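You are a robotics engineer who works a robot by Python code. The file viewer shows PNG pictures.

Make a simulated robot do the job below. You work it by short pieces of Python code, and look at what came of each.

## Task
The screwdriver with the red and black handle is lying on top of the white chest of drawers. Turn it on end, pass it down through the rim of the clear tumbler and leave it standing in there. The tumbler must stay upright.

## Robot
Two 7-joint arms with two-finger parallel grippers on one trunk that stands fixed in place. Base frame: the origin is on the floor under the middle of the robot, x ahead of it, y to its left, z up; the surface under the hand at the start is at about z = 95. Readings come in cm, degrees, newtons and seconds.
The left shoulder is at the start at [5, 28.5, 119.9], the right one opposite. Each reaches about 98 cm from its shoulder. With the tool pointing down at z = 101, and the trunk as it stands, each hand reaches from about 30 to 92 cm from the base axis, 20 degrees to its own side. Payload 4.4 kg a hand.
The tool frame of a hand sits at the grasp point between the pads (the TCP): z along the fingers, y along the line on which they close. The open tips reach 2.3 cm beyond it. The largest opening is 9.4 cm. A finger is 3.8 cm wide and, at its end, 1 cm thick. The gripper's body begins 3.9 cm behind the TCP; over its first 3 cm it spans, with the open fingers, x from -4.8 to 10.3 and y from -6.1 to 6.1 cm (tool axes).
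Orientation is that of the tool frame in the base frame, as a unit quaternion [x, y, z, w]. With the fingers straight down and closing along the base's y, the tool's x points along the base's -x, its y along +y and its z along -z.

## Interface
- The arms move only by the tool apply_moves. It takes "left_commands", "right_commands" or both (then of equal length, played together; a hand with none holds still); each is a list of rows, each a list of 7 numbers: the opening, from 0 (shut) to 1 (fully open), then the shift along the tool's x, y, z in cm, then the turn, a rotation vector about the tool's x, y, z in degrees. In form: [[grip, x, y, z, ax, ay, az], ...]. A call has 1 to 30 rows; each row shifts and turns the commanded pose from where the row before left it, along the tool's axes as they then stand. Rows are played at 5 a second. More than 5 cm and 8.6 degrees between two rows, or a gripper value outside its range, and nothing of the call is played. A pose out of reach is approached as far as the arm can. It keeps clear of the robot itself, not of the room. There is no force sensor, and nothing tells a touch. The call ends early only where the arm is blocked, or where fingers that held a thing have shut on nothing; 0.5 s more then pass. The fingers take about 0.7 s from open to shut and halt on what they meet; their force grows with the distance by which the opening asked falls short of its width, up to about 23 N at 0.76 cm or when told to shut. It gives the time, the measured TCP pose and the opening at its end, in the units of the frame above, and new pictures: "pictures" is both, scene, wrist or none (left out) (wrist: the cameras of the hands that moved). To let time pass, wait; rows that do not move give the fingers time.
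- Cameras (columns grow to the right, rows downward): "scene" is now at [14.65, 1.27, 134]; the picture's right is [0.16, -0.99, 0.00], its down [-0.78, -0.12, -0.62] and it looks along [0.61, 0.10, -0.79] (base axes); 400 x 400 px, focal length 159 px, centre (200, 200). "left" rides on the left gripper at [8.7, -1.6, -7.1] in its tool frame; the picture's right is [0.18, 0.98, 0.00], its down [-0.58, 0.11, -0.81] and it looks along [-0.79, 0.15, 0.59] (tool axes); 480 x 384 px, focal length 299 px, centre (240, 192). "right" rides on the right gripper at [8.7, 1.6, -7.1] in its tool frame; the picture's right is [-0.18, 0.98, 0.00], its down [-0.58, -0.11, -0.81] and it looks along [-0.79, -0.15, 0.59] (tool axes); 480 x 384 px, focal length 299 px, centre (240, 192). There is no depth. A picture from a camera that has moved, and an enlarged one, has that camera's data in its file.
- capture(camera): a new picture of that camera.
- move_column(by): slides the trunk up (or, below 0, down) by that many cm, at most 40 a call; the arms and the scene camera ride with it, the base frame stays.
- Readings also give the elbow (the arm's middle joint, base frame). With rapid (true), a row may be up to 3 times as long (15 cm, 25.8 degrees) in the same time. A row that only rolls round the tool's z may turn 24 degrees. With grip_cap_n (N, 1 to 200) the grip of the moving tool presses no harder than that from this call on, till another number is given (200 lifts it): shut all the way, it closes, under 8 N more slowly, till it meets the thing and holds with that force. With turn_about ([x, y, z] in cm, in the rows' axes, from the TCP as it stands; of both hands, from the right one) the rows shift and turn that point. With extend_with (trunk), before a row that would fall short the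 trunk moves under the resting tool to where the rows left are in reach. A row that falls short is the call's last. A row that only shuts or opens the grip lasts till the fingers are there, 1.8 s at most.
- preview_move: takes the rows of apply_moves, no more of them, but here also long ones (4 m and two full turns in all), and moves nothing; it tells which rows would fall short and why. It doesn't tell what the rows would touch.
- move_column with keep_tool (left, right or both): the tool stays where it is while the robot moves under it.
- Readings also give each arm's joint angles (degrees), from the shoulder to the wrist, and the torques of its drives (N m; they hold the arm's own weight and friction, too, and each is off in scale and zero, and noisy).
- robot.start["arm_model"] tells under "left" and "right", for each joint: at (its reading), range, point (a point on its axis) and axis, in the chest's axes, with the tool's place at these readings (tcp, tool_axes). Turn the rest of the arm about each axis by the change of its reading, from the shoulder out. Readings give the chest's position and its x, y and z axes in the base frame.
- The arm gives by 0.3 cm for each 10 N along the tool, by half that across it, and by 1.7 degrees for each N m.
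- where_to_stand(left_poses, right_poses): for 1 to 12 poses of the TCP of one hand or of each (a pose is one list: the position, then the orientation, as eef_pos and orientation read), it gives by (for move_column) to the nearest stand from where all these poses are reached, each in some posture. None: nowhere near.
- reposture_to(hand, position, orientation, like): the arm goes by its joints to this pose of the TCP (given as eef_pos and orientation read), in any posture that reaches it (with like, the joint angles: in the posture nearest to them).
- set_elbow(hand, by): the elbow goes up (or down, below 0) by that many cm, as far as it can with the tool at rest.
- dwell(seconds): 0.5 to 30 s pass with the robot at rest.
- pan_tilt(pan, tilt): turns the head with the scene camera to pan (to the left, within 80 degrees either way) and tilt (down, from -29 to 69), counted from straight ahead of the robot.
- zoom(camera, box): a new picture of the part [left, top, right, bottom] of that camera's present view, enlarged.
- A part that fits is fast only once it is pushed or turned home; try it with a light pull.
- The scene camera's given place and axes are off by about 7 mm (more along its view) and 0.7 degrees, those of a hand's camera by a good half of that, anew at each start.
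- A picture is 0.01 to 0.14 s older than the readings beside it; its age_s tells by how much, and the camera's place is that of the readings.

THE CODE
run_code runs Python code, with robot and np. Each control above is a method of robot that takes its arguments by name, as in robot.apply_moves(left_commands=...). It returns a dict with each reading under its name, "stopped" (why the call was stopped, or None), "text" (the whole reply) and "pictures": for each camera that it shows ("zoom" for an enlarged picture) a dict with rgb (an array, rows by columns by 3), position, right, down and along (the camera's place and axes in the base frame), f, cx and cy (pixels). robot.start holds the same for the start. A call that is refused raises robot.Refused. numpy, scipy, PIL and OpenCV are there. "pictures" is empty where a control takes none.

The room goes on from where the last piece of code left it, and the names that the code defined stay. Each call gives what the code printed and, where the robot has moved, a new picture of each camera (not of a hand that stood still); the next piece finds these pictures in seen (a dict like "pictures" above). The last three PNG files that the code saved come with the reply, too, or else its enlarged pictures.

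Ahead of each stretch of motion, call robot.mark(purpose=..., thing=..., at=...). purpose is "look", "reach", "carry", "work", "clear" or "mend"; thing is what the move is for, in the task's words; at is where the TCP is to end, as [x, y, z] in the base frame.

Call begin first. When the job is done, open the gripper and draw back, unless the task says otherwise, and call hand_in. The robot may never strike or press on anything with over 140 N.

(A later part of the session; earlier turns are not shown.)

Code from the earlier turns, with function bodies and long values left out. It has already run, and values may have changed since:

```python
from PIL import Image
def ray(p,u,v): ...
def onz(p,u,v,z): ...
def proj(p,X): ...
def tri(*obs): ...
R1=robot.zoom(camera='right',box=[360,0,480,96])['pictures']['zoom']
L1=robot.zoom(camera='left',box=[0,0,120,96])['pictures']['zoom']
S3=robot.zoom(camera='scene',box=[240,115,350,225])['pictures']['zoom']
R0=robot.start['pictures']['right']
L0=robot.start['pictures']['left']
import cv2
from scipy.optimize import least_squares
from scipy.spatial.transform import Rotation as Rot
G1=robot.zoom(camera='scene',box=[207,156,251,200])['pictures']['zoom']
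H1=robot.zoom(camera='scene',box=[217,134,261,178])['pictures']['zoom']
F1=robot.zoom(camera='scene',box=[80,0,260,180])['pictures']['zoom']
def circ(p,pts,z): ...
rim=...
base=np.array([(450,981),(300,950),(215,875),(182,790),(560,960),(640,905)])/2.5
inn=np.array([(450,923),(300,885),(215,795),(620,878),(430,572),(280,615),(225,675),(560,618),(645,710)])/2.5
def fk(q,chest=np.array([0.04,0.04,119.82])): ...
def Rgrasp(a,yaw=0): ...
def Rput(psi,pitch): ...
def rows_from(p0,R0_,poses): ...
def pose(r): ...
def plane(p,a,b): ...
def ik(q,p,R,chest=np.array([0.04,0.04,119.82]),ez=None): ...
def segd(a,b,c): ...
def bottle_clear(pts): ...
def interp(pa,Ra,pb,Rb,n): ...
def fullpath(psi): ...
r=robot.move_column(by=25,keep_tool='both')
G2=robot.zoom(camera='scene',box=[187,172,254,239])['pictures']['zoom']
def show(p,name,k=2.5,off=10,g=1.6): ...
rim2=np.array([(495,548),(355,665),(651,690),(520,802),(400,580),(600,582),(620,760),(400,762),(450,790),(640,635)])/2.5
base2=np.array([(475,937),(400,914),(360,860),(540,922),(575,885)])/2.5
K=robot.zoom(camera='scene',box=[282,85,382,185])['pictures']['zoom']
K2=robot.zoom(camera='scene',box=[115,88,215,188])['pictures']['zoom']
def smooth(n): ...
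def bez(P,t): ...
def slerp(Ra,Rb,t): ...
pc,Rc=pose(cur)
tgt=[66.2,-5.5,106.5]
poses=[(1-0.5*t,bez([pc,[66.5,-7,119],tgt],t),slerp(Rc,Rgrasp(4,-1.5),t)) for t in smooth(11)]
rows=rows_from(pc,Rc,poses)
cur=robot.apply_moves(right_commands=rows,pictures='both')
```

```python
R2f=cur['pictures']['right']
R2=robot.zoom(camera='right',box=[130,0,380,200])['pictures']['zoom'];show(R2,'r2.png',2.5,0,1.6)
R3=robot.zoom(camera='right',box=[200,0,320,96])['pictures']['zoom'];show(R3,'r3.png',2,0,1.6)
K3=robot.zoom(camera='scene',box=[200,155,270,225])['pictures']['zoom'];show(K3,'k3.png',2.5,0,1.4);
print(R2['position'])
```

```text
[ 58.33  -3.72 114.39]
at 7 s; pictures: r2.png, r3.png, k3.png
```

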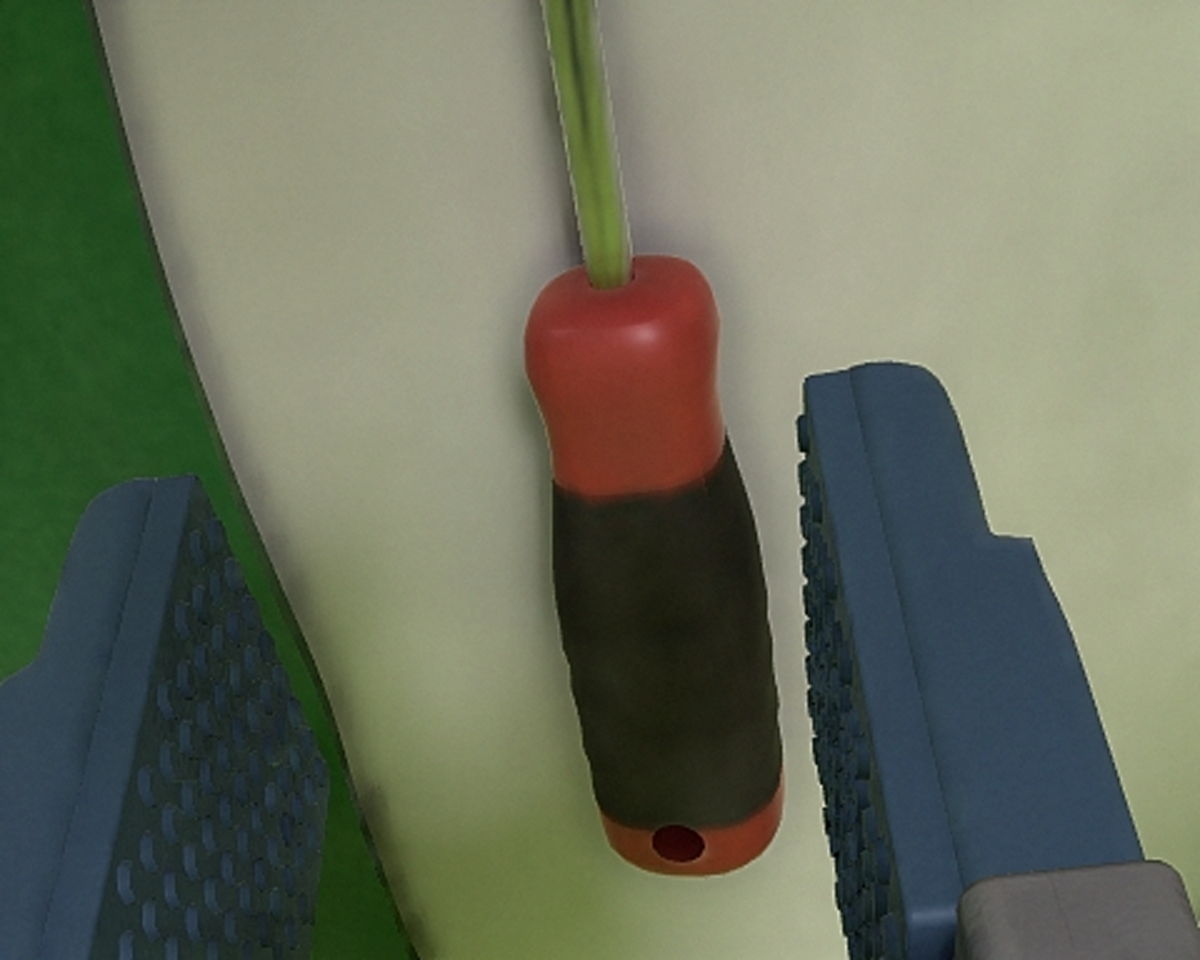

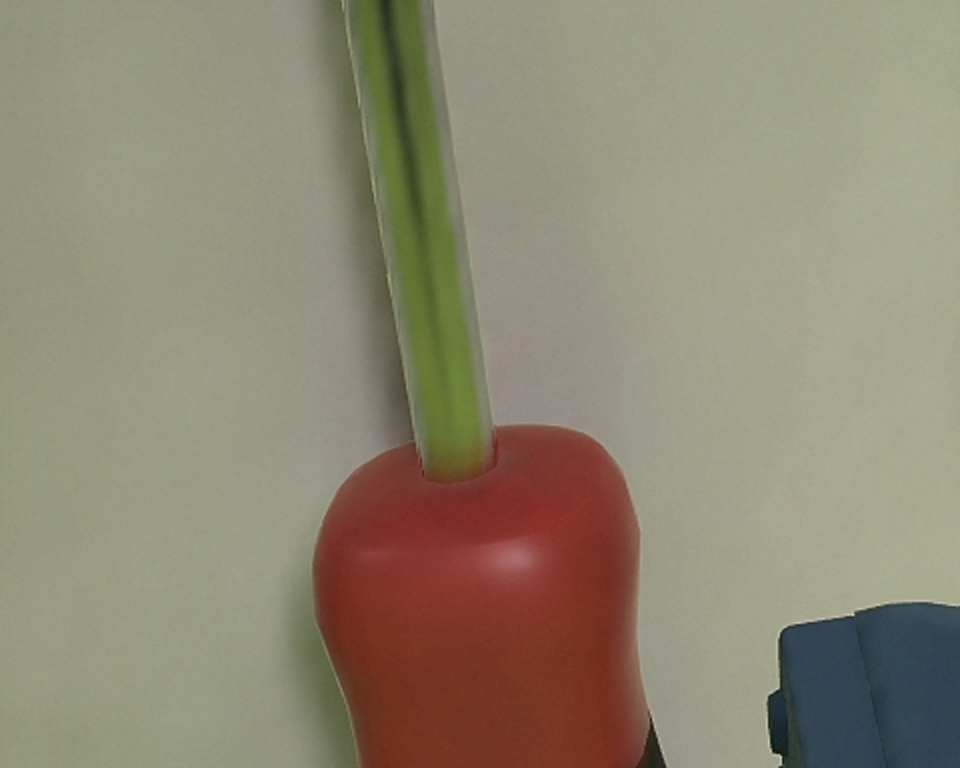

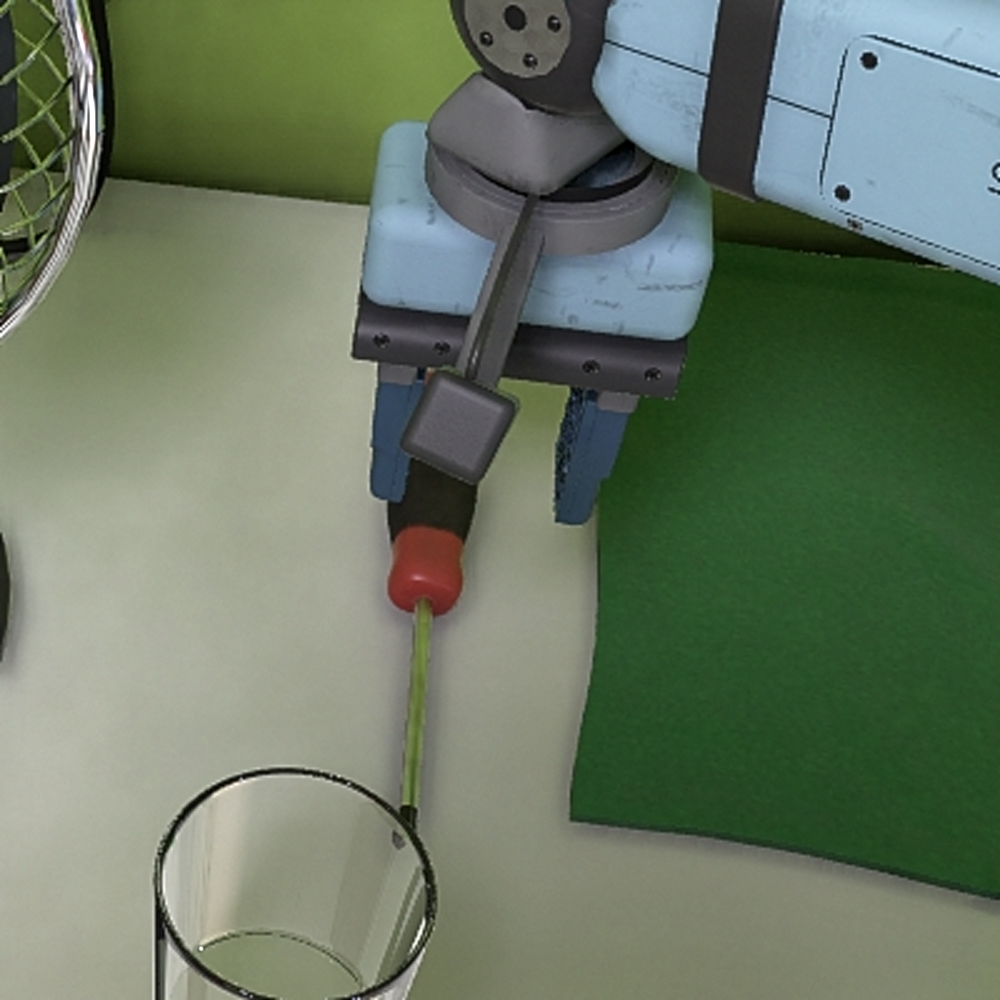

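```python
print('hole RR',tri((R1,286,233),(R2,678/2.5,843/2.5)))
print('root',tri((R3,458/2,458/2),(H1,505/2.5,508/2.5)),tri((R3,458/2,458/2),(L1,197,267)))
def lpose(r): return np.array(r['left_eef_pos']),Rot.from_quat(r['left_orientation']).as_matrix()
st=robot.start;rc=r;r2=cur
obs={'hole':[('s',H1,548/2.5,119/2.5),('s',G2,665/2.5,153/2.5),('r',R1,286,233),('r',R2,678/2.5,843/2.5)],
'root':[('s',H1,505/2.5,508/2.5),('s',G2,637/2.5,376/2.5),('l',L1,197,265),('r',R3,229,229)],
'corner':[('s',S3,320,81),('r',R0,175,152)],
'logo':[('s',F1,313/2,375/2),('l',L0,253,181)],
'cloth':[('s',H1,833/2.5,899/2.5),('s',G2,790/2.5,603/2.5)]}
# screws on the rail: index -2,-1,1,2 along tool y
scr=[('r',R0,pose(st),[(-2,56.5,268.5),(-1,126.5,263.5),(1,321,249),(2,413.5,242.5)]),
('l',L0,lpose(st),[(-2,9,262),(-1,118,269),(1,345,284),(2,424.5,289)]),
('s',F1,lpose(st),[(2,89/2,77/2),(1,142/2,78/2),(-1,273/2,79/2),(-2,328/2,80/2)]),
('s',K3,pose(r2),[(2,381/2.5,341/2.5),(1,442/2.5,348/2.5),(-1,591/2.5,367/2.5),(-2,654/2.5,375/2.5)]),
('s',K,pose(rc),[(2,222/2,544/2),(1,275/2,549/2)]),
('s',K2,lpose(rc),[(2,253/2,588/2),(-1,433/2,607/2),(-2,486/2,612/2)])]
names=list(obs)
def cproj(p,e,X):
    M=np.array([p['right'],p['down'],p['along']]);d=M@(X-p['position'])-e[:3]
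    d=Rot.from_rotvec(np.radians(e[3:])).apply(d)
    return np.array([p['cx']+p['f']*d[0]/d[2],p['cy']+p['f']*d[1]/d[2]])
def res(x):
    E=dict(s=x[:6],r=x[6:12],l=x[12:18]);sx,sz,a,b=x[18:22];out=[]
    for i,n in enumerate(names):
        X=x[22+3*i:25+3*i]
        for c,p,u,v in obs[n]: out+=list((cproj(p,E[c],X)-[u,v])/p['f']/0.002)
    for c,p,(t,R),L in scr:
        for k,u,v in L:
            X=t+R@np.array([sx,np.sign(k)*(a if abs(k)==1 else b),sz])
            out+=list((cproj(p,E[c],X)-[u,v])/p['f']/(0.003 if c=='s' else 0.005))
    out+=list(E['s']/[.4,.4,.6,.45,.45,.45])+list(E['r']/[.22,.22,.33,.25,.25,.25])+list(E['l']/[.22,.22,.33,.25,.25,.25])
    return out
x0=np.r_[np.zeros(18),2,-4.8,2.1,4,np.concatenate([tri(*[o[1:] for o in obs[n]])[0] for n in names])]
s=least_squares(res,x0);x=s.x;sd=np.sqrt(np.diag(np.linalg.inv(s.jac.T@s.jac)))
print(s.cost,x[:6],x[6:12],x[12:18],x[18:22])
for i,n in enumerate(names):print(n,x[22+3*i:25+3*i],sd[22+3*i:25+3*i])
E=dict(s=x[:6],r=x[6:12],l=x[12:18])
t,R=pose(r2)
for sy in(-1,1):
  for sx in (1.9,-1.9): print(cproj(R2,E['r'],t+R@[sx,sy*2.4,2.3])*2.5,proj(R2,t+R@[sx,sy*2.4,2.3])*2.5)
```

```text
hole RR (array([75.87, -5.11, 98.01]), [np.float64(0.03507814943784551), np.float64(0.035078149437834744)])
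root (array([66.93, -5.13, 96.33]), [np.float64(0.380993670389331), np.float64(0.3809936703893341)]) (array([65.76, -4.72, 98.41]), [np.float64(0.22169829826570284), np.float64(0.22169829826570225)])
11.14645055821522 [-0.72  0.52  0.09 -0.47 -0.1  -0.03] [-0.16  0.29 -0.08 -0.04  0.04  0.15] [ 0.47 -0.06  0.54  0.12 -0.35 -0.03] [ 2.81 -4.68  2.15  3.91]
hole [75.96 -5.31 98.2 ] [0.27 0.08 0.24]
root [67.33 -5.   96.  ] [0.22 0.06 0.28]
corner [ 89.41 -44.84  94.84] [0.58 0.36 0.41]
logo [ 55.52  20.02 121.41] [0.25 0.07 0.2 ]
cloth [ 59.67 -10.4   94.72] [0.59 0.18 0.58]
[206.92 473.02] [182.32 506.41]
[342.76 785.42] [324.53 813.33]
[813.34 373.91] [791.79 407.23]
[824.09 724.11] [807.71 751.85]
at 7 s; pictures: none, as the robot has not moved
```

```python
def corr(p,c):
    e=E[c];M=np.array([p['right'],p['down'],p['along']]);q=dict(p)
    q['position']=p['position']+M.T@e[:3]
    M2=Rot.from_rotvec(np.radians(e[3:])).as_matrix()@M
    q['right'],q['down'],q['along']=M2;return q
def intool(p,tR):
    t,R=tR;q=dict(p);q['position']=R.T@(p['position']-t)
    for k in('right','down','along'):q[k]=R.T@p[k]
    return q
A=intool(corr(K,'s'),pose(rc));B=intool(corr(K3,'s'),pose(r2))
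cb=[]
for a,b in zip([(420,547),(498,571),(455,643),(380,620)],[(445,372),(519,403),(478,483),(402,443)]):
    X,e=tri((A,a[0]/2,a[1]/2),(B,b[0]/2.5,b[1]/2.5));print(X,e);cb.append(X)
cb=np.array(cb);al=np.array([-.79,-.15,.59]);dep=(np.array([8.7,1.6,-7.1])-cb.mean(0))@al;print(dep)
for z in (103.8,104,104.3): print(z,circ(corr(G1,'s'),rim,z),circ(corr(G2,'s'),rim2,z))
for z in (94.8,95): print(z,circ(corr(G1,'s'),base,z),circ(corr(G2,'s'),base2,z))
inn2=np.array([(470,717),(400,737),(540,740),(574,778),(470,917),(400,895),(545,900)])/2.5
for z in (95.7,96,96.3): print(z,circ(corr(G1,'s'),inn,z),circ(corr(G2,'s'),inn2,z))
u=np.linspace(0,1,7)
cube=np.array([cb[0]*(1-a)*(1-b)+cb[1]*a*(1-b)+cb[2]*a*b+cb[3]*(1-a)*b+al*dep*c for a in u for b in u for c in u])
GC=np.array([49.85,-1.1]);GR=4.0;GZ=104.1
def gclear(P):
    dr=np.linalg.norm(P[:,:2]-GC,axis=1)-GR;dz=P[:,2]-GZ
    return np.min(np.hypot(np.maximum(dr,0),np.maximum(dz,0)))
for a in (0,2,4,6,8):
    R=Rgrasp(a,-1.5);t=np.array([67.0,-5.05,95.25])-R@[-1.9,0,2.3]
    print(a,t,gclear(t+cube@R.T))
R2c=corr(R2,'r');R3c=corr(R3,'r')
print('shaft',onz(R3c,388/2,0,95.8),onz(R3c,342/2,0,95.8),onz(R3c,434/2,0,95.8),onz(R3c,229,229,96.1))
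for (a,b,z) in [((525,350),(720,325),96.2),((549,440),(717,400),96.3),((555,610),(762,580),96.5),((600,810),(784,790),96.8)]:
    A_=onz(R2c,a[0]/2.5,a[1]/2.5,z);B_=onz(R2c,b[0]/2.5,b[1]/2.5,z);print((A_+B_)/2,abs(A_[1]-B_[1]))
print('end',onz(R2c,695/2.5,877/2.5,97.9),onz(corr(G2,'s'),652/2.5,133/2.5,97.8))
```

```text
[ 9.32  2.41 -9.33] [np.float64(0.006087921127810961), np.float64(0.00608792112781238)]
[10.05  0.47 -9.22] [np.float64(0.013288743038503604), np.float64(0.013288743038503336)]
[11.58  1.21 -7.71] [np.float64(0.0236076659306051), np.float64(0.023607665930609756)]
[10.93  3.22 -7.97] [np.float64(0.12386050332191345), np.float64(0.1238605033219173)]
2.2905290762417727
103.8 (array([49.77, -0.95,  4.05]), np.float64(0.10286143090517141)) (array([49.76, -0.96,  4.03]), np.float64(0.09411615515736038))
104 (array([49.53, -0.93,  4.02]), np.float64(0.10217135791202026)) (array([49.63, -0.95,  4.01]), np.float64(0.093771924398375))
104.3 (array([49.17, -0.91,  3.98]), np.float64(0.10113625000498017)) (array([49.43, -0.93,  3.99]), np.float64(0.09325557738306678))
94.8 (array([49.65, -0.95,  3.47]), np.float64(0.05151405607185966)) (array([49.74, -0.88,  3.48]), np.float64(0.035160364315169446))
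95 (array([49.47, -0.94,  3.46]), np.float64(0.05124859998091846)) (array([49.63, -0.87,  3.46]), np.float64(0.03504993943211421))
95.7 (array([49.76, -0.98,  3.29]), np.float64(0.1843871142177731)) (array([49.8 , -0.87,  3.39]), np.float64(0.08368105819782778))
96 (array([49.48, -0.95,  3.26]), np.float64(0.18292803874081898)) (array([49.63, -0.86,  3.38]), np.float64(0.08328119361793451))
96.3 (array([49.2 , -0.93,  3.24]), np.float64(0.18146896324995643)) (array([49.46, -0.84,  3.36]), np.float64(0.08288132915335211))
0 [65.1  -5.   97.55] 1.1675445605666634
2 [65.18 -5.   97.61] 1.7143968655632655
4 [65.27 -5.   97.68] 2.260657113375348
6 [65.35 -5.01 97.74] 2.795706498939058
8 [65.44 -5.01 97.79] 3.333881978023422
shaft [64.16 -4.96 95.8 ] [64.1  -5.28 95.8 ] [64.23 -4.65 95.8 ] [67.29 -4.99 96.1 ]
[68.12 -4.98 96.2 ] 2.625743232973174
[69.29 -5.02 96.3 ] 2.4016965529611296
[72.19 -5.08 96.5 ] 3.2110438082411297
[76.43 -5.08 96.8 ] 3.217808149015469
end [77.22 -5.17 97.9 ] [77.28 -4.83 97.8 ]
at 7 s; pictures: none, as the robot has not moved
```

```python
pc,Rc=pose(cur)
Rg=Rgrasp(3,-0.8);tg=np.array([66.9,-4.99,95.35])-Rg@[-1.9,0,2.3];print(tg)
poses=[(0.5-0.26*t,bez([pc,tg+[0,0,4],tg],t),slerp(Rc,Rg,t)) for t in [.12,.32,.53,.72,.86,.95,1]]
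rows=rows_from(pc,Rc,poses)
robot.mark(purpose='reach',thing='screwdriver with the red and black handle',at=[float(v) for v in tg])
cur=robot.apply_moves(right_commands=rows,pictures='both');print(cur['text'])
r4=cur
R4=robot.zoom(camera='right',box=[150,40,330,184])['pictures']['zoom'];show(R4,'r4.png',2,0,1.6)
K4=robot.zoom(camera='scene',box=[197,170,264,237])['pictures']['zoom'];show(K4,'k4.png',2.5,0,1.4);
```

```text
[65.12 -4.97 97.75]
clock: 8.7
left_eef_pos: [48.14, 16.97, 127.37]
left_orientation: [-0.001, 1.0, 0.0, 0.0]
left_gripper_width: 9.41
left_joint angles: [77.9, 42.0, -78.0, 119.7, 84.0, -97.7, 76.4]
left_joint torques: [22.17, 1.86, 8.25, 1.25, 0.06, -0.03, -0.17]
left_elbow: [36.8, 54.99, 138.55]
right_eef_pos: [65.06, -4.96, 97.54]
right_orientation: [0.011, 0.999, 0.004, -0.03]
right_gripper_width: 2.33
right_joint angles: [62.9, 11.4, -89.6, 62.0, -108.8, 75.1, -125.8]
right_joint torques: [29.91, -0.12, 10.14, 3.53, 0.27, -0.08, -0.2]
right_elbow: [41.83, -34.98, 125.61]
right joints allow a turn about the tool's z of: [320.0, -40.0]
trunk travel left (down, up): [-52.8, 3.5]
chest position: [-0.04, 0.01, 144.73]
chest axes: [[1.0, 0.0, 0.0], [0.0, 1.0, 0.0001], [0.0, -0.0001, 1.0]]
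head pan, tilt: [9.1, 52.0]
at 9 s; pictures: scene, right, r4.png, k4.png
```

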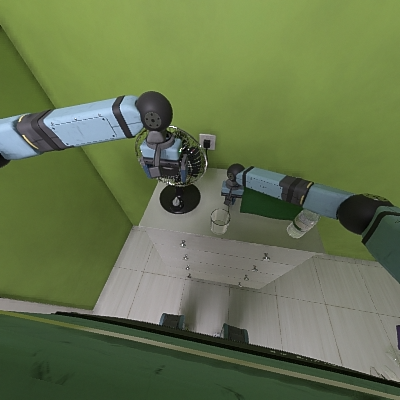

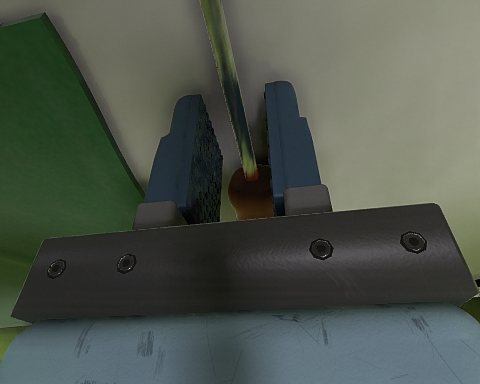

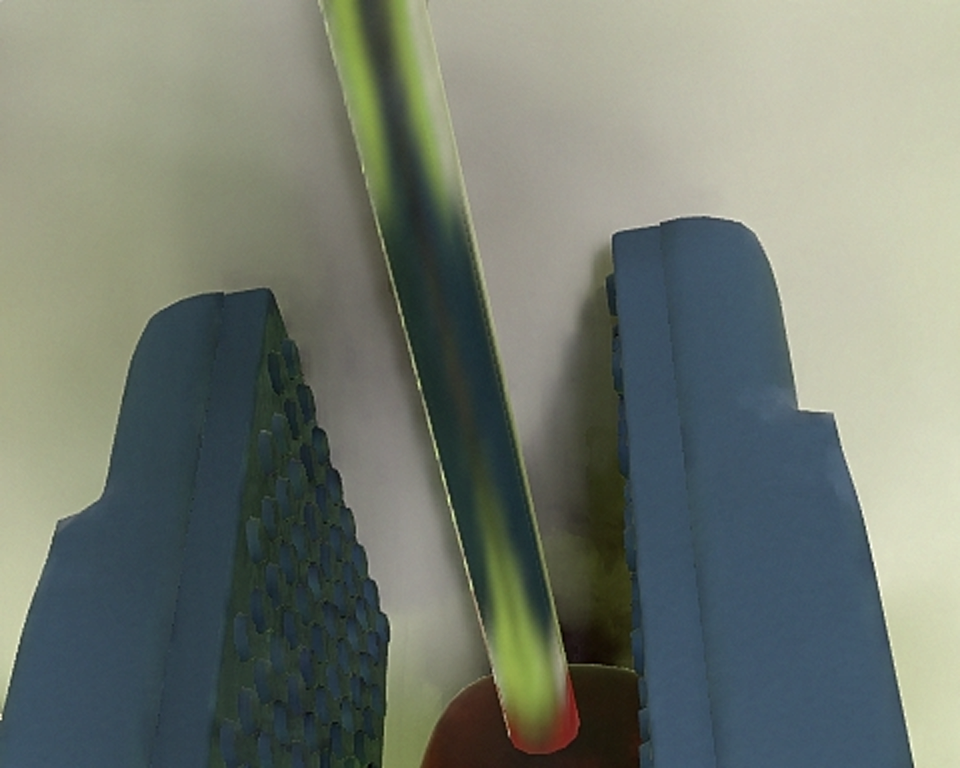

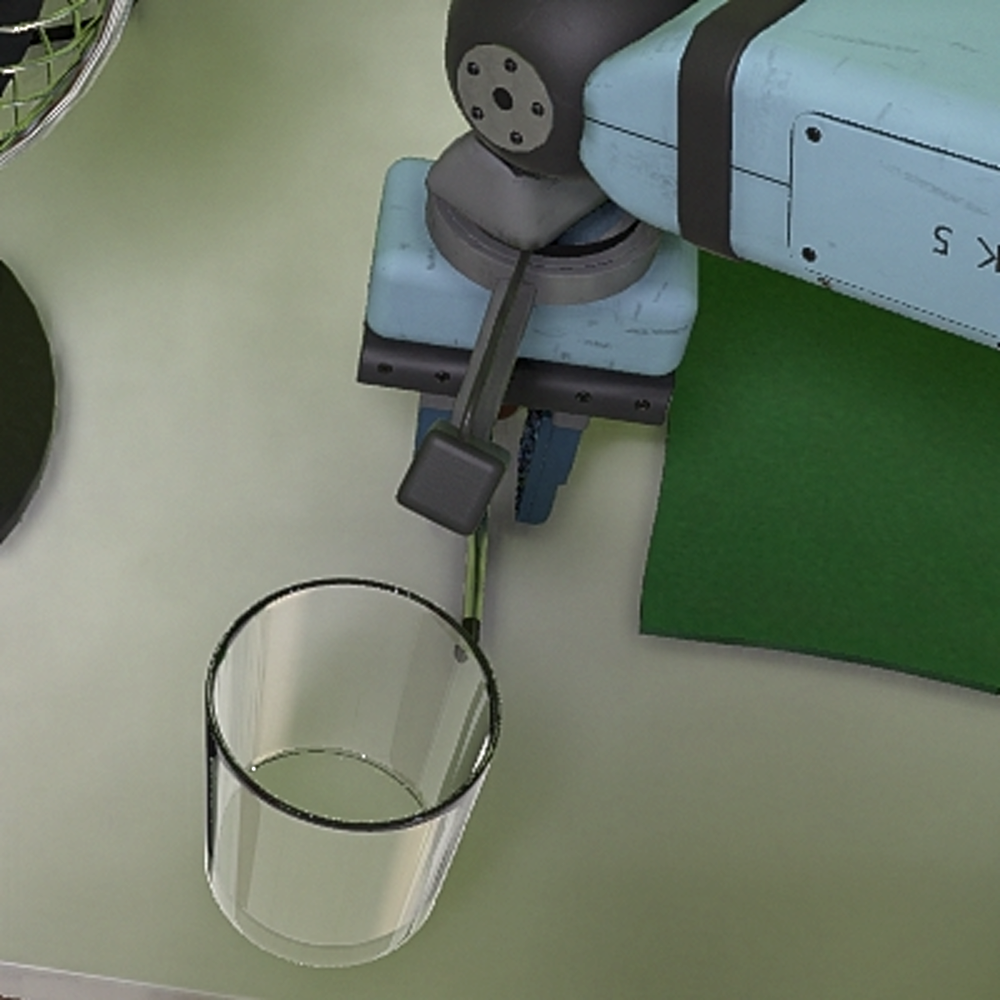

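```python
R4f=r4['pictures']['right']
obs['root'].append(('r',R4,543/2,722/2));obs['cloth'].append(('r',R4f,45,12))
scr.append(('s',K4,pose(r4),[(2,385/2.5,369/2.5),(1,443/2.5,377/2.5),(-1,584/2.5,397/2.5),(-2,643/2.5,405/2.5)]))
s=least_squares(res,x);x=s.x;sd=np.sqrt(np.diag(np.linalg.inv(s.jac.T@s.jac)))
print(s.cost,x[:6],x[6:12],x[12:18],x[18:22])
for i,n in enumerate(names):print(n,x[22+3*i:25+3*i],sd[22+3*i:25+3*i])
E=dict(s=x[:6],r=x[6:12],l=x[12:18])
t,R=pose(r4)
print('root in tool',R.T@(x[25:28]-t),'hole',R.T@(x[22:25]-t))
print('finger corners',t+R@[-1.9,0,2.3],t+R@[1.9,0,2.3])
# shaft distance from its apparent width
def wid(p,a,b):
    o,d1=ray(p,*a);_,d2=ray(p,*b);return o,d1,d2
def cyl(p,L1_,L2_,rad):
    n1,o=plane(p,*L1_);n2,_=plane(p,*L2_)
    ax=np.cross(n1,n2);ax/=np.linalg.norm(ax)
    mid=ray(p,*((np.array(L1_[0])+L2_[0])/2))[1]
    n1*=np.sign(n1@mid);n2*=np.sign(n2@mid)
    X=o+np.linalg.solve([n1,n2,ax],[rad,rad,0]);return X,ax
for rad in (0.29,0.3,0.31):
  for p,La,Lb in [(corr(R4,'r'),[(319/2,0),(505/2,720/2)],[(426/2,0),(576/2,705/2)]),(corr(R3,'r'),[(342/2,0),(419/2,460/2)],[(434/2,0),(496/2,445/2)])]:
    X,ax=cyl(p,La,Lb,rad);print(rad,[X+ax*(xx-X[0])/ax[0] for xx in (63,67.2)])
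for z in (103.8,104): print(z,circ(corr(G1,'s'),rim,z),circ(corr(G2,'s'),rim2,z))
```

```text
15.871218777270295 [-0.73  0.48  0.09 -0.39 -0.12 -0.03] [-0.14  0.28 -0.06 -0.03  0.13  0.21] [ 0.47 -0.07  0.56  0.08 -0.32 -0.04] [ 2.79 -4.66  2.15  3.92]
hole [76.02 -5.34 98.1 ] [0.26 0.07 0.23]
root [67.38 -5.09 95.86] [0.21 0.04 0.2 ]
corner [ 89.57 -44.99  94.68] [0.57 0.35 0.4 ]
logo [ 55.53  20.01 121.37] [0.25 0.06 0.2 ]
cloth [ 59.45 -10.43  94.97] [0.19 0.1  0.22]
root in tool [-2.42 -0.09  1.54] hole [-10.91  -0.14  -1.22]
finger corners [66.82 -4.98 95.13] [63.03 -4.9  95.36]
0.29 [array([63.  , -4.96, 96.46]), array([67.2 , -4.98, 96.77])]
0.29 [array([63.  , -4.89, 97.23]), array([67.2 , -4.96, 96.93])]
0.3 [array([63.  , -5.01, 96.14]), array([67.2 , -5.03, 96.45])]
0.3 [array([63.  , -4.92, 96.65]), array([67.2 , -5.  , 96.34])]
0.31 [array([63.  , -5.06, 95.81]), array([67.2 , -5.08, 96.12])]
0.31 [array([63.  , -4.95, 96.06]), array([67.2 , -5.03, 95.75])]
103.8 (array([49.74, -0.96,  4.04]), np.float64(0.10122223951451836)) (array([49.7 , -0.98,  4.03]), np.float64(0.093593415809889))
104 (array([49.5 , -0.94,  4.01]), np.float64(0.10054370069548835)) (array([49.57, -0.97,  4.01]), np.float64(0.0932512432110979))
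at 9 s; pictures: none, as the robot has not moved
```

```python
robot.mark(purpose='reach',thing='screwdriver with the red and black handle',at=[65.06,-4.96,97.54])
cur=robot.apply_moves(right_commands=[[0,0,0,0,0,0,0]],pictures='wrist');r5=cur
print(cur['right_gripper_width'],cur['right_eef_pos'],cur['stopped'])
show(cur['pictures']['right'],'r5.png',2,0,1.5)
if 0.2<cur['right_gripper_width']<0.8:
    pc,Rc=pose(cur)
    up=pc+[0.5,-0.8,7]
    robot.mark(purpose='carry',thing='screwdriver with the red and black handle',at=[float(v) for v in up])
    cur=robot.apply_moves(right_commands=rows_from(pc,Rc,[(0,bez([pc,pc+[0,0,3.5],up],t),Rc) for t in (.08,.25,.5,.78,1)]),pictures='both');print(cur['text'])
    r6=cur
    show(cur['pictures']['right'],'r6.png',2,0,1.5)
    K6=robot.zoom(camera='scene',box=[197,160,264,227])['pictures']['zoom'];show(K6,'k6.png',2.5,0,1.4)
    L6=robot.capture(camera='left')['pictures']['left'];show(L6,'l6.png',2,0,1.2)
```

```text
0.51 [65.06, -4.94, 97.55] None
clock: 10.9
left_eef_pos: [48.14, 16.99, 127.36]
left_orientation: [-0.001, 1.0, 0.0, 0.0]
left_gripper_width: 9.41
left_joint angles: [77.9, 42.0, -78.0, 119.7, 84.0, -97.7, 76.4]
left_joint torques: [22.66, 1.34, 8.13, 1.38, 0.08, -0.06, -0.17]
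left_elbow: [36.8, 54.99, 138.55]
right_eef_pos: [65.58, -5.86, 104.59]
right_orientation: [0.011, 1.0, -0.001, -0.028]
right_gripper_width: 0.51
right_joint angles: [67.7, 14.7, -88.2, 69.1, -106.3, 80.7, -123.2]
right_joint torques: [30.56, -0.07, 11.52, 2.61, 0.41, 0.05, -0.25]
right_elbow: [43.05, -36.98, 129.15]
right joints allow a turn about the tool's z of: [320.0, -50.0]
trunk travel left (down, up): [-52.8, 3.5]
chest position: [-0.03, 0.03, 144.72]
chest axes: [[1.0, 0.0, -0.0001], [0.0, 1.0, 0.0], [0.0001, 0.0, 1.0]]
head pan, tilt: [9.1, 52.0]
at 11 s; pictures: scene, right, r6.png, k6.png, l6.png
```

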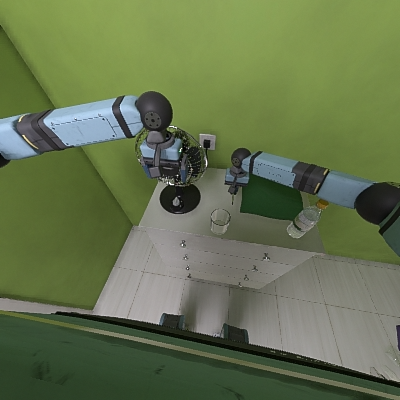

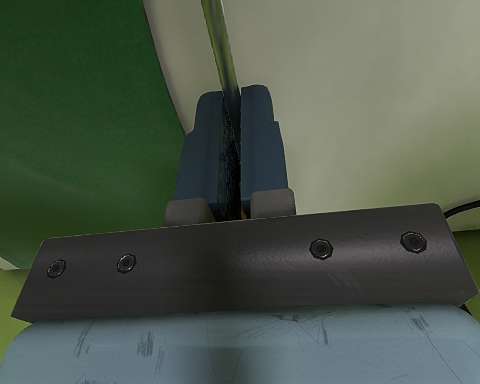

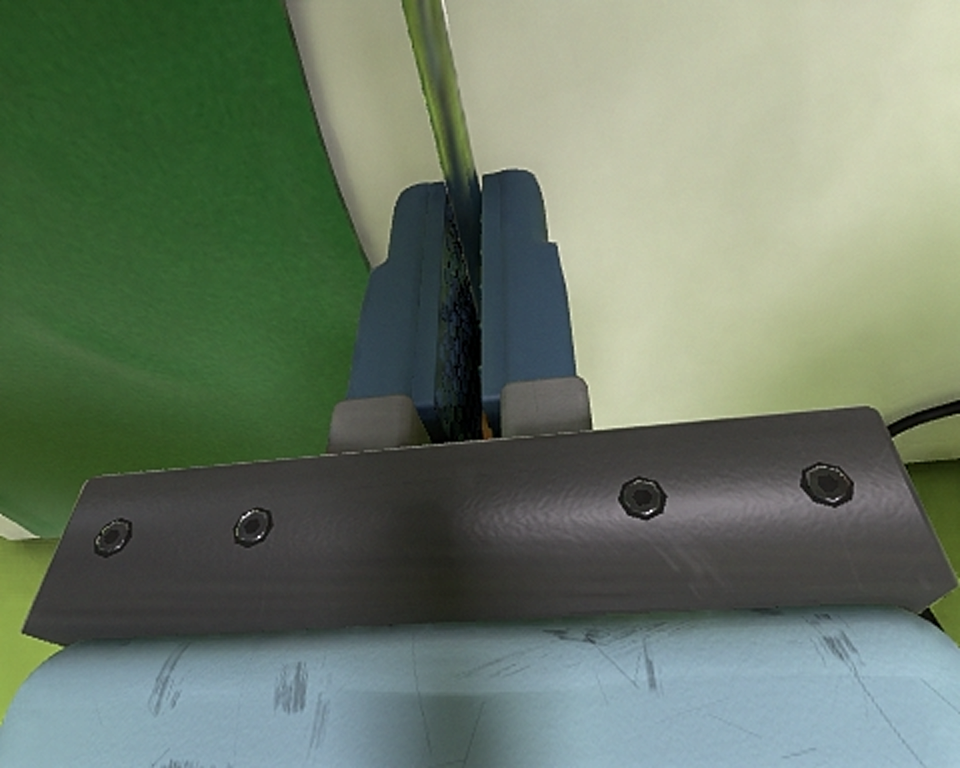

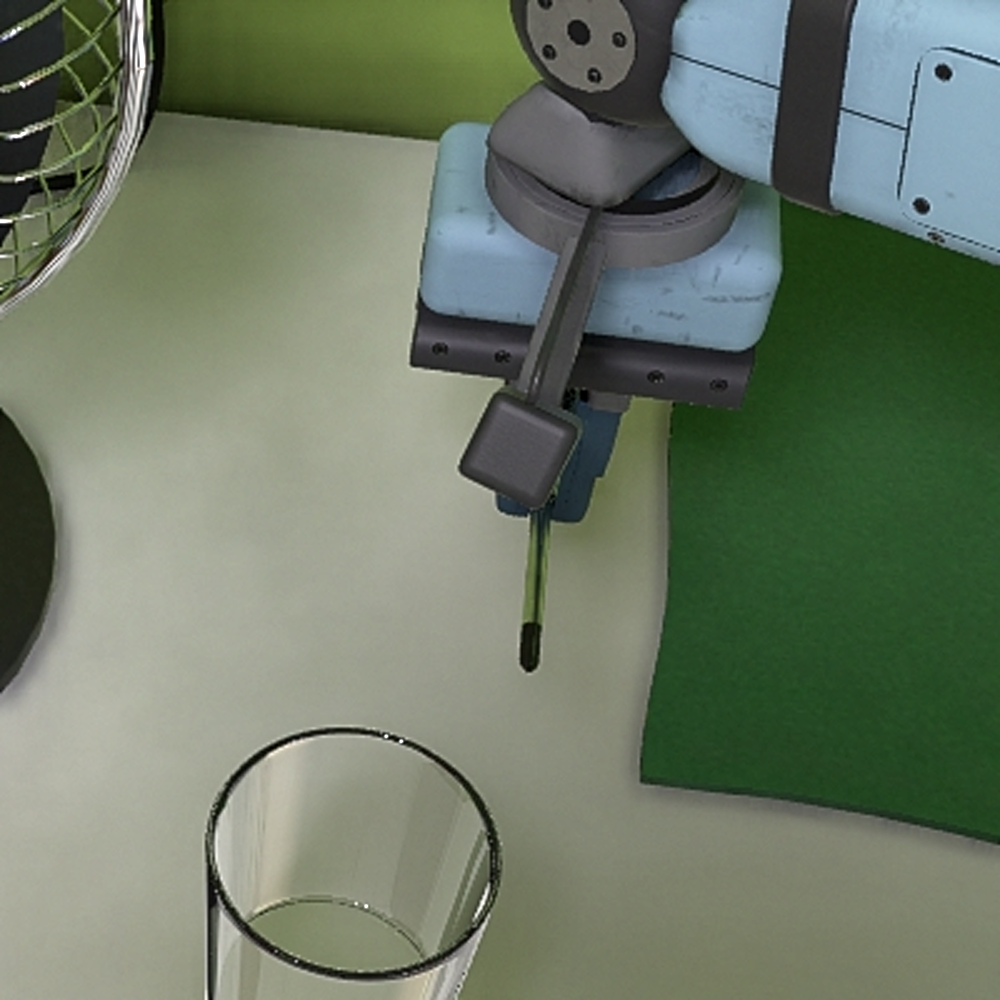

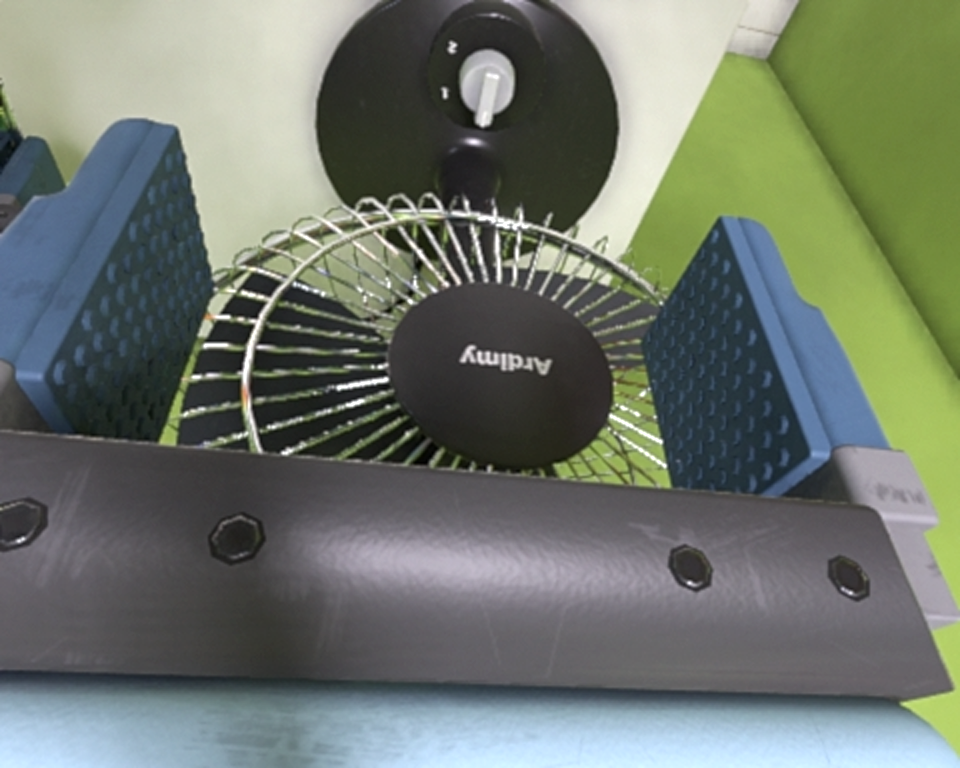

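```python
t,R=pose(r6)
o,d=ray(intool(corr(K6,'s'),(t,R)),528/2.5,670/2.5)
print([o+d*(xx-o[0])/d[0] for xx in (7.2,7.5,7.8)])
t4,R4_=pose(r4);print('tip before',R4_.T@(onz(corr(K4,'s'),468/2.5,662/2.5,95.25)-t4))
sT=np.array([np.cos(np.radians(7.6)),0,np.sin(np.radians(7.6))]);rootT=np.array([-2.35,0,1.45]);endT=rootT-10.1*sT;tipT=rootT+9.9*sT
GC=np.array([49.7,-0.98]);GZ=103.85;FZ=95.8
ch=np.array(cur['chest position'])
pc,Rc=pose(cur)
def at_end(P,R): return np.array(P)-R@endT
for psi in (30,45,60,70,80,90,100):
  for pit in (-4,3):
    Re=Rput(psi,pit);pe=at_end([*GC,GZ+2.5],Re)
    h=np.array([np.cos(np.radians(psi)),np.sin(np.radians(psi))])
    path=[(bez([pc,pc+[0,-3,12],pe+[5,-4,2],pe],t),slerp(Rc,Re,t)) for t in np.arange(1,13)/12]
    pl=at_end([*GC,FZ+1],Re);Rf=Rput(psi,18);pf=at_end([*(GC-1.5*h),FZ+0.5],Rf)
    path+=interp(pe,Re,pl,Re,3)+interp(pl,Re,pf,Rf,3)
    q=cur['right_joint angles'];out=[];j6=[];j5=[];ez=[]
    for p,R in path:
        q=ik(q,p,R,ch);pp,RR,pts=fk(q,ch);out.append(round(bottle_clear(pts)));j6.append(round(q[5]));j5.append(round(q[4]));ez.append(round(pts[3][2]))
    print(psi,pit,'clear',out,'\n   j6',j6,'\n   j5',j5,'\n   ez',ez,q.round(0))
```

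```text
[array([ 7.2 , -0.04,  3.36]), array([7.5 , 0.  , 3.02]), array([7.8 , 0.05, 2.67])]
tip before [ 7.68 -0.15  2.76]
30 -4 clear [11, 11, 10, 10, 9, 10, 10, 12, 16, 21, 25, 29, 28, 28, 28, 28, 28, 28] 
   j6 [78, 74, 69, 62, 54, 45, 36, 31, 31, 30, 27, 22, 17, 12, 7, 17, 28, 39] 
   j5 [-101, -97, -94, -92, -92, -95, -103, -117, -133, -145, -155, -162, -160, -159, -157, -161, -164, -164] 
   ez [129, 128, 127, 125, 124, 122, 120, 115, 110, 105, 103, 103, 103, 103, 103, 103, 104, 107] [ -12.  -23.  -14.  110. -164.   39.  -43.]
30 3 clear [11, 11, 10, 10, 10, 10, 11, 13, 16, 21, 25, 29, 29, 28, 28, 28, 28, 28] 
   j6 [78, 75, 70, 63, 56, 47, 40, 37, 37, 37, 36, 33, 28, 23, 18, 25, 32, 39] 
   j5 [-102, -98, -95, -94, -95, -99, -108, -122, -138, -152, -164, -164, -162, -160, -157, -161, -164, -164] 
   ez [129, 128, 127, 126, 124, 123, 120, 116, 111, 106, 103, 105, 104, 104, 103, 104, 105, 107] [ -12.  -23.  -14.  110. -164.   39.  -43.]
45 -4 clear [11, 11, 10, 10, 9, 9, 9, 10, 12, 16, 21, 25, 24, 23, 23, 23, 24, 24] 
   j6 [79, 77, 73, 67, 60, 52, 43, 33, 26, 25, 25, 23, 17, 11, 5, 17, 28, 38] 
   j5 [-101, -95, -91, -88, -86, -85, -87, -92, -104, -120, -133, -141, -139, -137, -135, -142, -149, -155] 
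   ez [129, 128, 127, 126, 124, 123, 121, 119, 116, 110, 105, 103, 103, 104, 104, 103, 103, 103] [   1.    4.  -30.  109. -155.   38.  -22.]
45 3 clear [11, 11, 11, 10, 10, 10, 10, 11, 13, 16, 21, 25, 24, 24, 23, 24, 24, 24] 
   j6 [79, 77, 73, 68, 62, 54, 45, 37, 32, 32, 32, 31, 26, 21, 16, 23, 30, 36] 
   j5 [-101, -96, -92, -90, -88, -89, -92, -100, -113, -129, -142, -153, -152, -150, -149, -151, -154, -157] 
   ez [129, 128, 128, 126, 125, 124, 122, 120, 116, 111, 106, 103, 103, 103, 104, 103, 103, 103] [   3.    7.  -33.  109. -157.   36.  -15.]
60 -4 clear [11, 11, 11, 10, 9, 9, 9, 9, 10, 12, 15, 19, 18, 19, 19, 19, 20, 21] 
   j6 [80, 79, 77, 73, 67, 61, 53, 43, 33, 22, 15, 16, 8, 14, 20, 25, 34, 42] 
   j5 [-100, -94, -89, -85, -81, -78, -77, -77, -78, -83, -97, -113, -105, -87, -79, -105, -121, -132] 
   ez [129, 129, 128, 126, 125, 123, 122, 120, 118, 117, 114, 108, 109, 107, 105, 104, 104, 104] [   6.   10.  -32.  107. -132.   42.  -36.]
60 3 clear [11, 11, 11, 11, 10, 10, 10, 10, 11, 13, 16, 20, 19, 18, 18, 18, 19, 19] 
   j6 [81, 79, 77, 73, 68, 61, 54, 45, 35, 27, 25, 26, 21, 14, 7, 17, 24, 31] 
   j5 [-101, -95, -90, -87, -84, -82, -82, -83, -88, -98, -114, -128, -124, -120, -116, -124, -130, -135] 
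   ez [129, 129, 128, 127, 126, 124, 123, 121, 119, 117, 112, 107, 107, 108, 110, 108, 107, 107] [  16.   21.  -46.  107. -135.   31.  -19.]
70 -4 clear [11, 11, 11, 10, 10, 9, 8, 8, 9, 10, 13, 16, 16, 16, 16, 15, 16, 16] 
   j6 [81, 81, 79, 76, 72, 66, 59, 51, 42, 33, 23, 12, 17, 21, 25, 17, 21, 30] 
   j5 [-100, -94, -88, -83, -79, -75, -72, -71, -70, -70, -70, -71, -67, -65, -63, -72, -99, -115] 
   ez [129, 129, 128, 127, 125, 124, 122, 120, 119, 117, 115, 113, 110, 109, 107, 110, 110, 110] [  23.   26.  -53.  105. -115.   30.  -33.]
70 3 clear [11, 11, 11, 11, 10, 10, 9, 9, 10, 11, 13, 16, 16, 16, 16, 16, 16, 17] 
   j6 [81, 81, 79, 76, 72, 67, 60, 52, 43, 33, 23, 18, 17, 19, 22, 22, 27, 32] 
   j5 [-100, -95, -89, -85, -81, -78, -77, -76, -78, -81, -87, -102, -94, -86, -80, -94, -106, -115] 
   ez [129, 129, 128, 127, 126, 125, 123, 121, 120, 118, 117, 113, 112, 110, 108, 109, 109, 109] [  21.   24.  -50.  105. -115.   32.  -35.]
80 -4 clear [12, 11, 11, 10, 10, 9, 8, 8, 8, 9, 11, 14, 14, 13, 13, 13, 13, 13] 
   j6 [82, 82, 82, 80, 76, 72, 66, 59, 51, 43, 35, 27, 29, 32, 35, 29, 24, 24] 
   j5 [-100, -93, -87, -82, -77, -72, -69, -66, -64, -62, -61, -60, -58, -57, -55, -63, -73, -89] 
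   ez [129, 129, 128, 127, 126, 124, 123, 121, 119, 117, 115, 112, 111, 110, 108, 111, 114, 115] [ 36.  31. -68. 102. -89.  24. -49.]
80 3 clear [12, 11, 11, 11, 10, 10, 9, 9, 9, 10, 11, 14, 14, 14, 13, 13, 13, 13] 
   j6 [82, 82, 82, 80, 76, 72, 66, 59, 51, 42, 33, 24, 26, 28, 30, 27, 25, 26] 
   j5 [-100, -94, -89, -84, -79, -76, -73, -71, -71, -71, -72, -73, -71, -68, -66, -72, -81, -91] 
   ez [129, 129, 128, 128, 126, 125, 124, 122, 120, 118, 117, 115, 113, 111, 110, 112, 113, 115] [ 34.  30. -66. 102. -91.  26. -49.]
90 -4 clear [12, 11, 11, 11, 10, 9, 8, 8, 7, 8, 9, 12, 12, 11, 11, 11, 11, 12] 
   j6 [83, 84, 84, 83, 81, 77, 72, 67, 60, 53, 45, 38, 40, 43, 45, 40, 36, 34] 
   j5 [-99, -93, -87, -81, -75, -70, -66, -63, -60, -57, -55, -53, -52, -51, -50, -57, -65, -75] 
   ez [129, 129, 129, 128, 126, 125, 123, 122, 120, 118, 115, 113, 112, 111, 110, 112, 114, 116] [ 38.  30. -68.  98. -75.  34. -65.]
90 3 clear [12, 12, 12, 11, 11, 10, 9, 9, 9, 9, 10, 12, 12, 12, 12, 12, 12, 12] 
   j6 [83, 84, 84, 83, 80, 77, 72, 66, 59, 52, 44, 36, 37, 39, 41, 38, 36, 35] 
   j5 [-100, -94, -88, -83, -78, -74, -70, -68, -66, -64, -63, -63, -61, -60, -59, -64, -70, -76] 
   ez [129, 129, 129, 128, 127, 126, 124, 122, 121, 119, 117, 115, 113, 112, 111, 112, 114, 115] [ 36.  30. -66.  98. -76.  35. -64.]
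100 -4 clear [12, 12, 11, 11, 10, 10, 9, 8, 7, 7, 8, 10, 10, 9, 9, 9, 10, 11] 
   j6 [83, 85, 86, 86, 85, 83, 79, 74, 68, 62, 56, 49, 51, 53, 55, 51, 47, 45] 
   j5 [-99, -92, -86, -80, -74, -69, -64, -60, -56, -53, -50, -48, -47, -47, -47, -53, -60, -67] 
   ez [129, 129, 129, 128, 127, 126, 124, 122, 120, 118, 116, 114, 113, 112, 111, 112, 114, 116] [ 39.  29. -67.  95. -67.  45. -74.]
100 3 clear [12, 12, 12, 11, 11, 10, 10, 9, 8, 8, 9, 10, 10, 10, 10, 10, 10, 11] 
   j6 [83, 85, 86, 86, 84, 82, 78, 73, 67, 61, 54, 47, 48, 50, 51, 49, 47, 45] 
   j5 [-100, -93, -88, -82, -77, -72, -68, -65, -62, -59, -58, -56, -55, -55, -54, -59, -64, -69] 
   ez [129, 129, 129, 128, 127, 126, 125, 123, 121, 119, 117, 115, 114, 113, 112, 113, 114, 115] [ 38.  28. -65.  95. -69.  45. -73.]
at 11 s; pictures: none, as the robot has not moved
```

```python
psi=78;h=np.array([np.cos(np.radians(psi)),np.sin(np.radians(psi))])
Re=Rput(psi,-2);pe=at_end([*(GC-0.3*h),GZ+2.5],Re);print(pe)
path=[(bez([pc,pc+[-1,1.5,14],pe+[2,0,3],pe],t),slerp(Rc,Re,t**1.2)) for t in smooth(24)]
q=cur['right_joint angles']
for p,R in path:
    q=ik(q,p,R,ch);pts=fk(q,ch)[2]
    hd=np.array([p+R@(endT+sT*k) for k in range(11)])
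    print(p.round(1),'end',(p+R@endT).round(1),'tip',(p+R@tipT).round(1),'maxy',round(max((p+cube@R.T)[:,1].max(),max((p+R@[a,b,-3.9])[1] for a in(-4,4) for b in(-5.5,5.5))),1),'glass',round(gclear(hd),1),'bottle',round(bottle_clear(pts),1),q[4:].round(0))
rows=rows_from(pc,Rc,[(0,p,R) for p,R in path]);a=np.array(rows)
print(np.linalg.norm(a[:,1:4],axis=1).max(),np.linalg.norm(a[:,4:],axis=1).max())
print(robot.preview_move(right_commands=rows)['text'])
```

```text
[ 49.52  -1.81 118.7 ]
[ 65.5  -5.8 105.6] end [ 77.8  -6.2 104.6] tip [ 57.9  -5.4 103.3] maxy -0.2 glass 14.8 bottle 11.9 [-105.   81. -122.]
[ 65.3  -5.6 106.7] end [ 77.6  -6.3 105.5] tip [ 57.7  -5.1 104.6] maxy -0.1 glass 14.6 bottle 12.2 [-104.   82. -121.]
[ 65.1  -5.5 107.9] end [ 77.3  -6.5 106.4] tip [ 57.4  -4.6 106. ] maxy 0.1 glass 14.4 bottle 12.4 [-102.   83. -120.]
[ 64.7  -5.3 109.2] end [ 76.9  -6.7 107.3] tip [ 57.   -4.1 107.6] maxy 0.2 glass 14.3 bottle 12.6 [-100.   83. -118.]
[ 64.3  -5.1 110.5] end [ 76.2  -6.9 108.1] tip [ 56.6  -3.5 109.2] maxy 0.3 glass 14.1 bottle 12.8 [ -97.   83. -116.]
[ 63.7  -4.8 111.8] end [ 75.4  -7.2 108.8] tip [ 56.   -2.8 110.9] maxy 0.3 glass 13.9 bottle 12.8 [ -95.   83. -113.]
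[ 63.   -4.6 113.1] end [ 74.4  -7.4 109.5] tip [ 55.4  -2.1 112.6] maxy 0.3 glass 13.7 bottle 12.8 [ -92.   83. -111.]
[ 62.1  -4.3 114.3] end [ 73.2  -7.6 109.9] tip [ 54.7  -1.4 114.4] maxy 0.3 glass 13.5 bottle 12.7 [ -89.   82. -107.]
[ 61.2  -4.1 115.4] end [ 71.8  -7.7 110.3] tip [ 54.   -0.7 116. ] maxy 0.2 glass 13.4 bottle 12.4 [ -86.   81. -104.]
[ 60.1  -3.8 116.4] end [ 70.2  -7.8 110.5] tip [ 53.3  -0.  117.7] maxy -0.0 glass 13.2 bottle 12.1 [ -84.   79. -100.]
[ 59.1  -3.5 117.3] end [ 68.5  -7.7 110.5] tip [ 52.6   0.6 119.2] maxy -0.3 glass 13.1 bottle 11.7 [-81.  76. -96.]
[ 57.9  -3.3 118. ] end [ 66.7  -7.6 110.4] tip [ 51.9   1.2 120.6] maxy -0.7 glass 13.0 bottle 11.3 [-79.  73. -92.]
[ 56.8  -3.  118.6] end [ 64.7  -7.4 110.2] tip [ 51.2   1.7 121.9] maxy -1.1 glass 12.4 bottle 10.9 [-77.  69. -89.]
[ 55.7  -2.8 119.1] end [ 62.8  -7.1 109.9] tip [ 50.7   2.  123. ] maxy -1.6 glass 11.5 bottle 10.5 [-75.  65. -85.]
[ 54.6  -2.6 119.4] end [ 60.8  -6.6 109.5] tip [ 50.2   2.3 124. ] maxy -2.2 glass 10.1 bottle 10.2 [-74.  61. -82.]
[ 53.6  -2.4 119.6] end [ 58.9  -6.1 109.1] tip [ 49.9   2.4 124.8] maxy -2.8 glass 8.4 bottle 10.0 [-73.  56. -79.]
[ 52.7  -2.2 119.7] end [ 57.2  -5.5 108.7] tip [ 49.7   2.4 125.4] maxy -3.4 glass 6.8 bottle 10.0 [-72.  51. -76.]
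[ 51.9  -2.1 119.7] end [ 55.5  -4.9 108.2] tip [ 49.5   2.3 125.9] maxy -4.0 glass 5.3 bottle 10.3 [-71.  46. -74.]
[ 51.2  -2.  119.7] end [ 54.1  -4.2 107.8] tip [ 49.5   2.1 126.2] maxy -4.6 glass 4.2 bottle 10.7 [-71.  42. -73.]
[ 50.7  -1.9 119.5] end [ 52.8  -3.5 107.4] tip [ 49.5   1.9 126.4] maxy -5.2 glass 3.6 bottle 11.3 [-70.  37. -71.]
[ 50.2  -1.9 119.3] end [ 51.7  -2.9 107.1] tip [ 49.6   1.6 126.5] maxy -5.0 glass 3.2 bottle 12.0 [-70.  33. -70.]
[ 49.9  -1.8 119.1] end [ 50.8  -2.3 106.8] tip [ 49.7   1.2 126.4] maxy -4.8 glass 2.9 bottle 12.7 [-69.  30. -70.]
[ 49.7  -1.8 118.9] end [ 50.2  -1.7 106.5] tip [ 49.9   0.9 126.4] maxy -4.7 glass 2.7 bottle 13.5 [-68.  27. -69.]
[ 49.5  -1.8 118.7] end [ 49.6  -1.3 106.4] tip [ 50.    0.6 126.3] maxy -4.3 glass 2.5 bottle 14.1 [-68.  25. -69.]
1.4889473690258175 6.980507899838015
every row is in reach
at 11 s; pictures: scene
```

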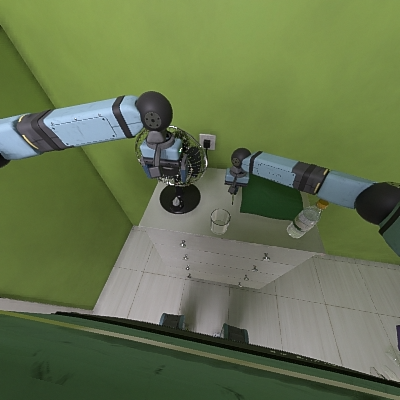

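```python
robot.mark(purpose='carry',thing='screwdriver with the red and black handle',at=[float(v) for v in pe])
cur=robot.apply_moves(right_commands=rows,pictures='both');print(cur['text']);r7=cur
print(bottle_clear(fk(cur['right_joint angles'],np.array(cur['chest position']))[2]))
def overlay(p,c,name,k,rr=None,g=1.4):
    pc_=corr(p,c);im=show(p,name,k,0,g).copy();t,R=pose(rr or cur)
    th=np.linspace(0,2*np.pi,36,endpoint=False)
    for rad,z,col in [(4.02,GZ,(255,0,255)),(3.25,FZ,(0,128,255))]:
        for uv in proj(pc_,np.c_[GC[0]+rad*np.cos(th),GC[1]+rad*np.sin(th),0*th+z]): cv2.circle(im,tuple(int(v) for v in uv*k),2,col,-1)
    for P in (endT,rootT,tipT): cv2.circle(im,tuple(int(v) for v in proj(pc_,t+R@P)*k),4,(0,255,255),-1)
    Image.fromarray(im).save(name)
K7=robot.zoom(camera='scene',box=[190,170,257,237])['pictures']['zoom'];overlay(K7,'s','k7.png',2.5)
R7=cur['pictures']['right'];overlay(R7,'r','r7.png',2)
```

```text
clock: 16.1
left_eef_pos: [48.13, 16.99, 127.37]
left_orientation: [-0.001, 1.0, 0.0, 0.0]
left_gripper_width: 9.41
left_joint angles: [77.8, 42.0, -78.0, 119.7, 83.9, -97.7, 76.4]
left_joint torques: [22.64, 1.01, 8.2, 1.34, -0.04, -0.01, -0.16]
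left_elbow: [36.89, 55.1, 138.31]
right_eef_pos: [49.39, -1.97, 118.77]
right_orientation: [0.538, 0.438, 0.561, -0.452]
right_gripper_width: 0.51
right_joint angles: [24.9, 31.1, -49.7, 110.2, -68.7, 25.6, -69.3]
right_joint torques: [18.89, 4.66, 8.51, 8.92, 0.76, -0.51, -0.24]
right_elbow: [21.42, -48.68, 112.06]
right joints allow a turn about the tool's z of: [360.0, -110.0]
trunk travel left (down, up): [-52.8, 3.5]
chest position: [-0.05, 0.01, 144.87]
chest axes: [[1.0, 0.0, 0.0001], [0.0, 1.0, 0.0], [-0.0001, 0.0, 1.0]]
head pan, tilt: [9.1, 52.0]
14.288559183906774
at 16 s; pictures: scene, right, k7.png, r7.png
```

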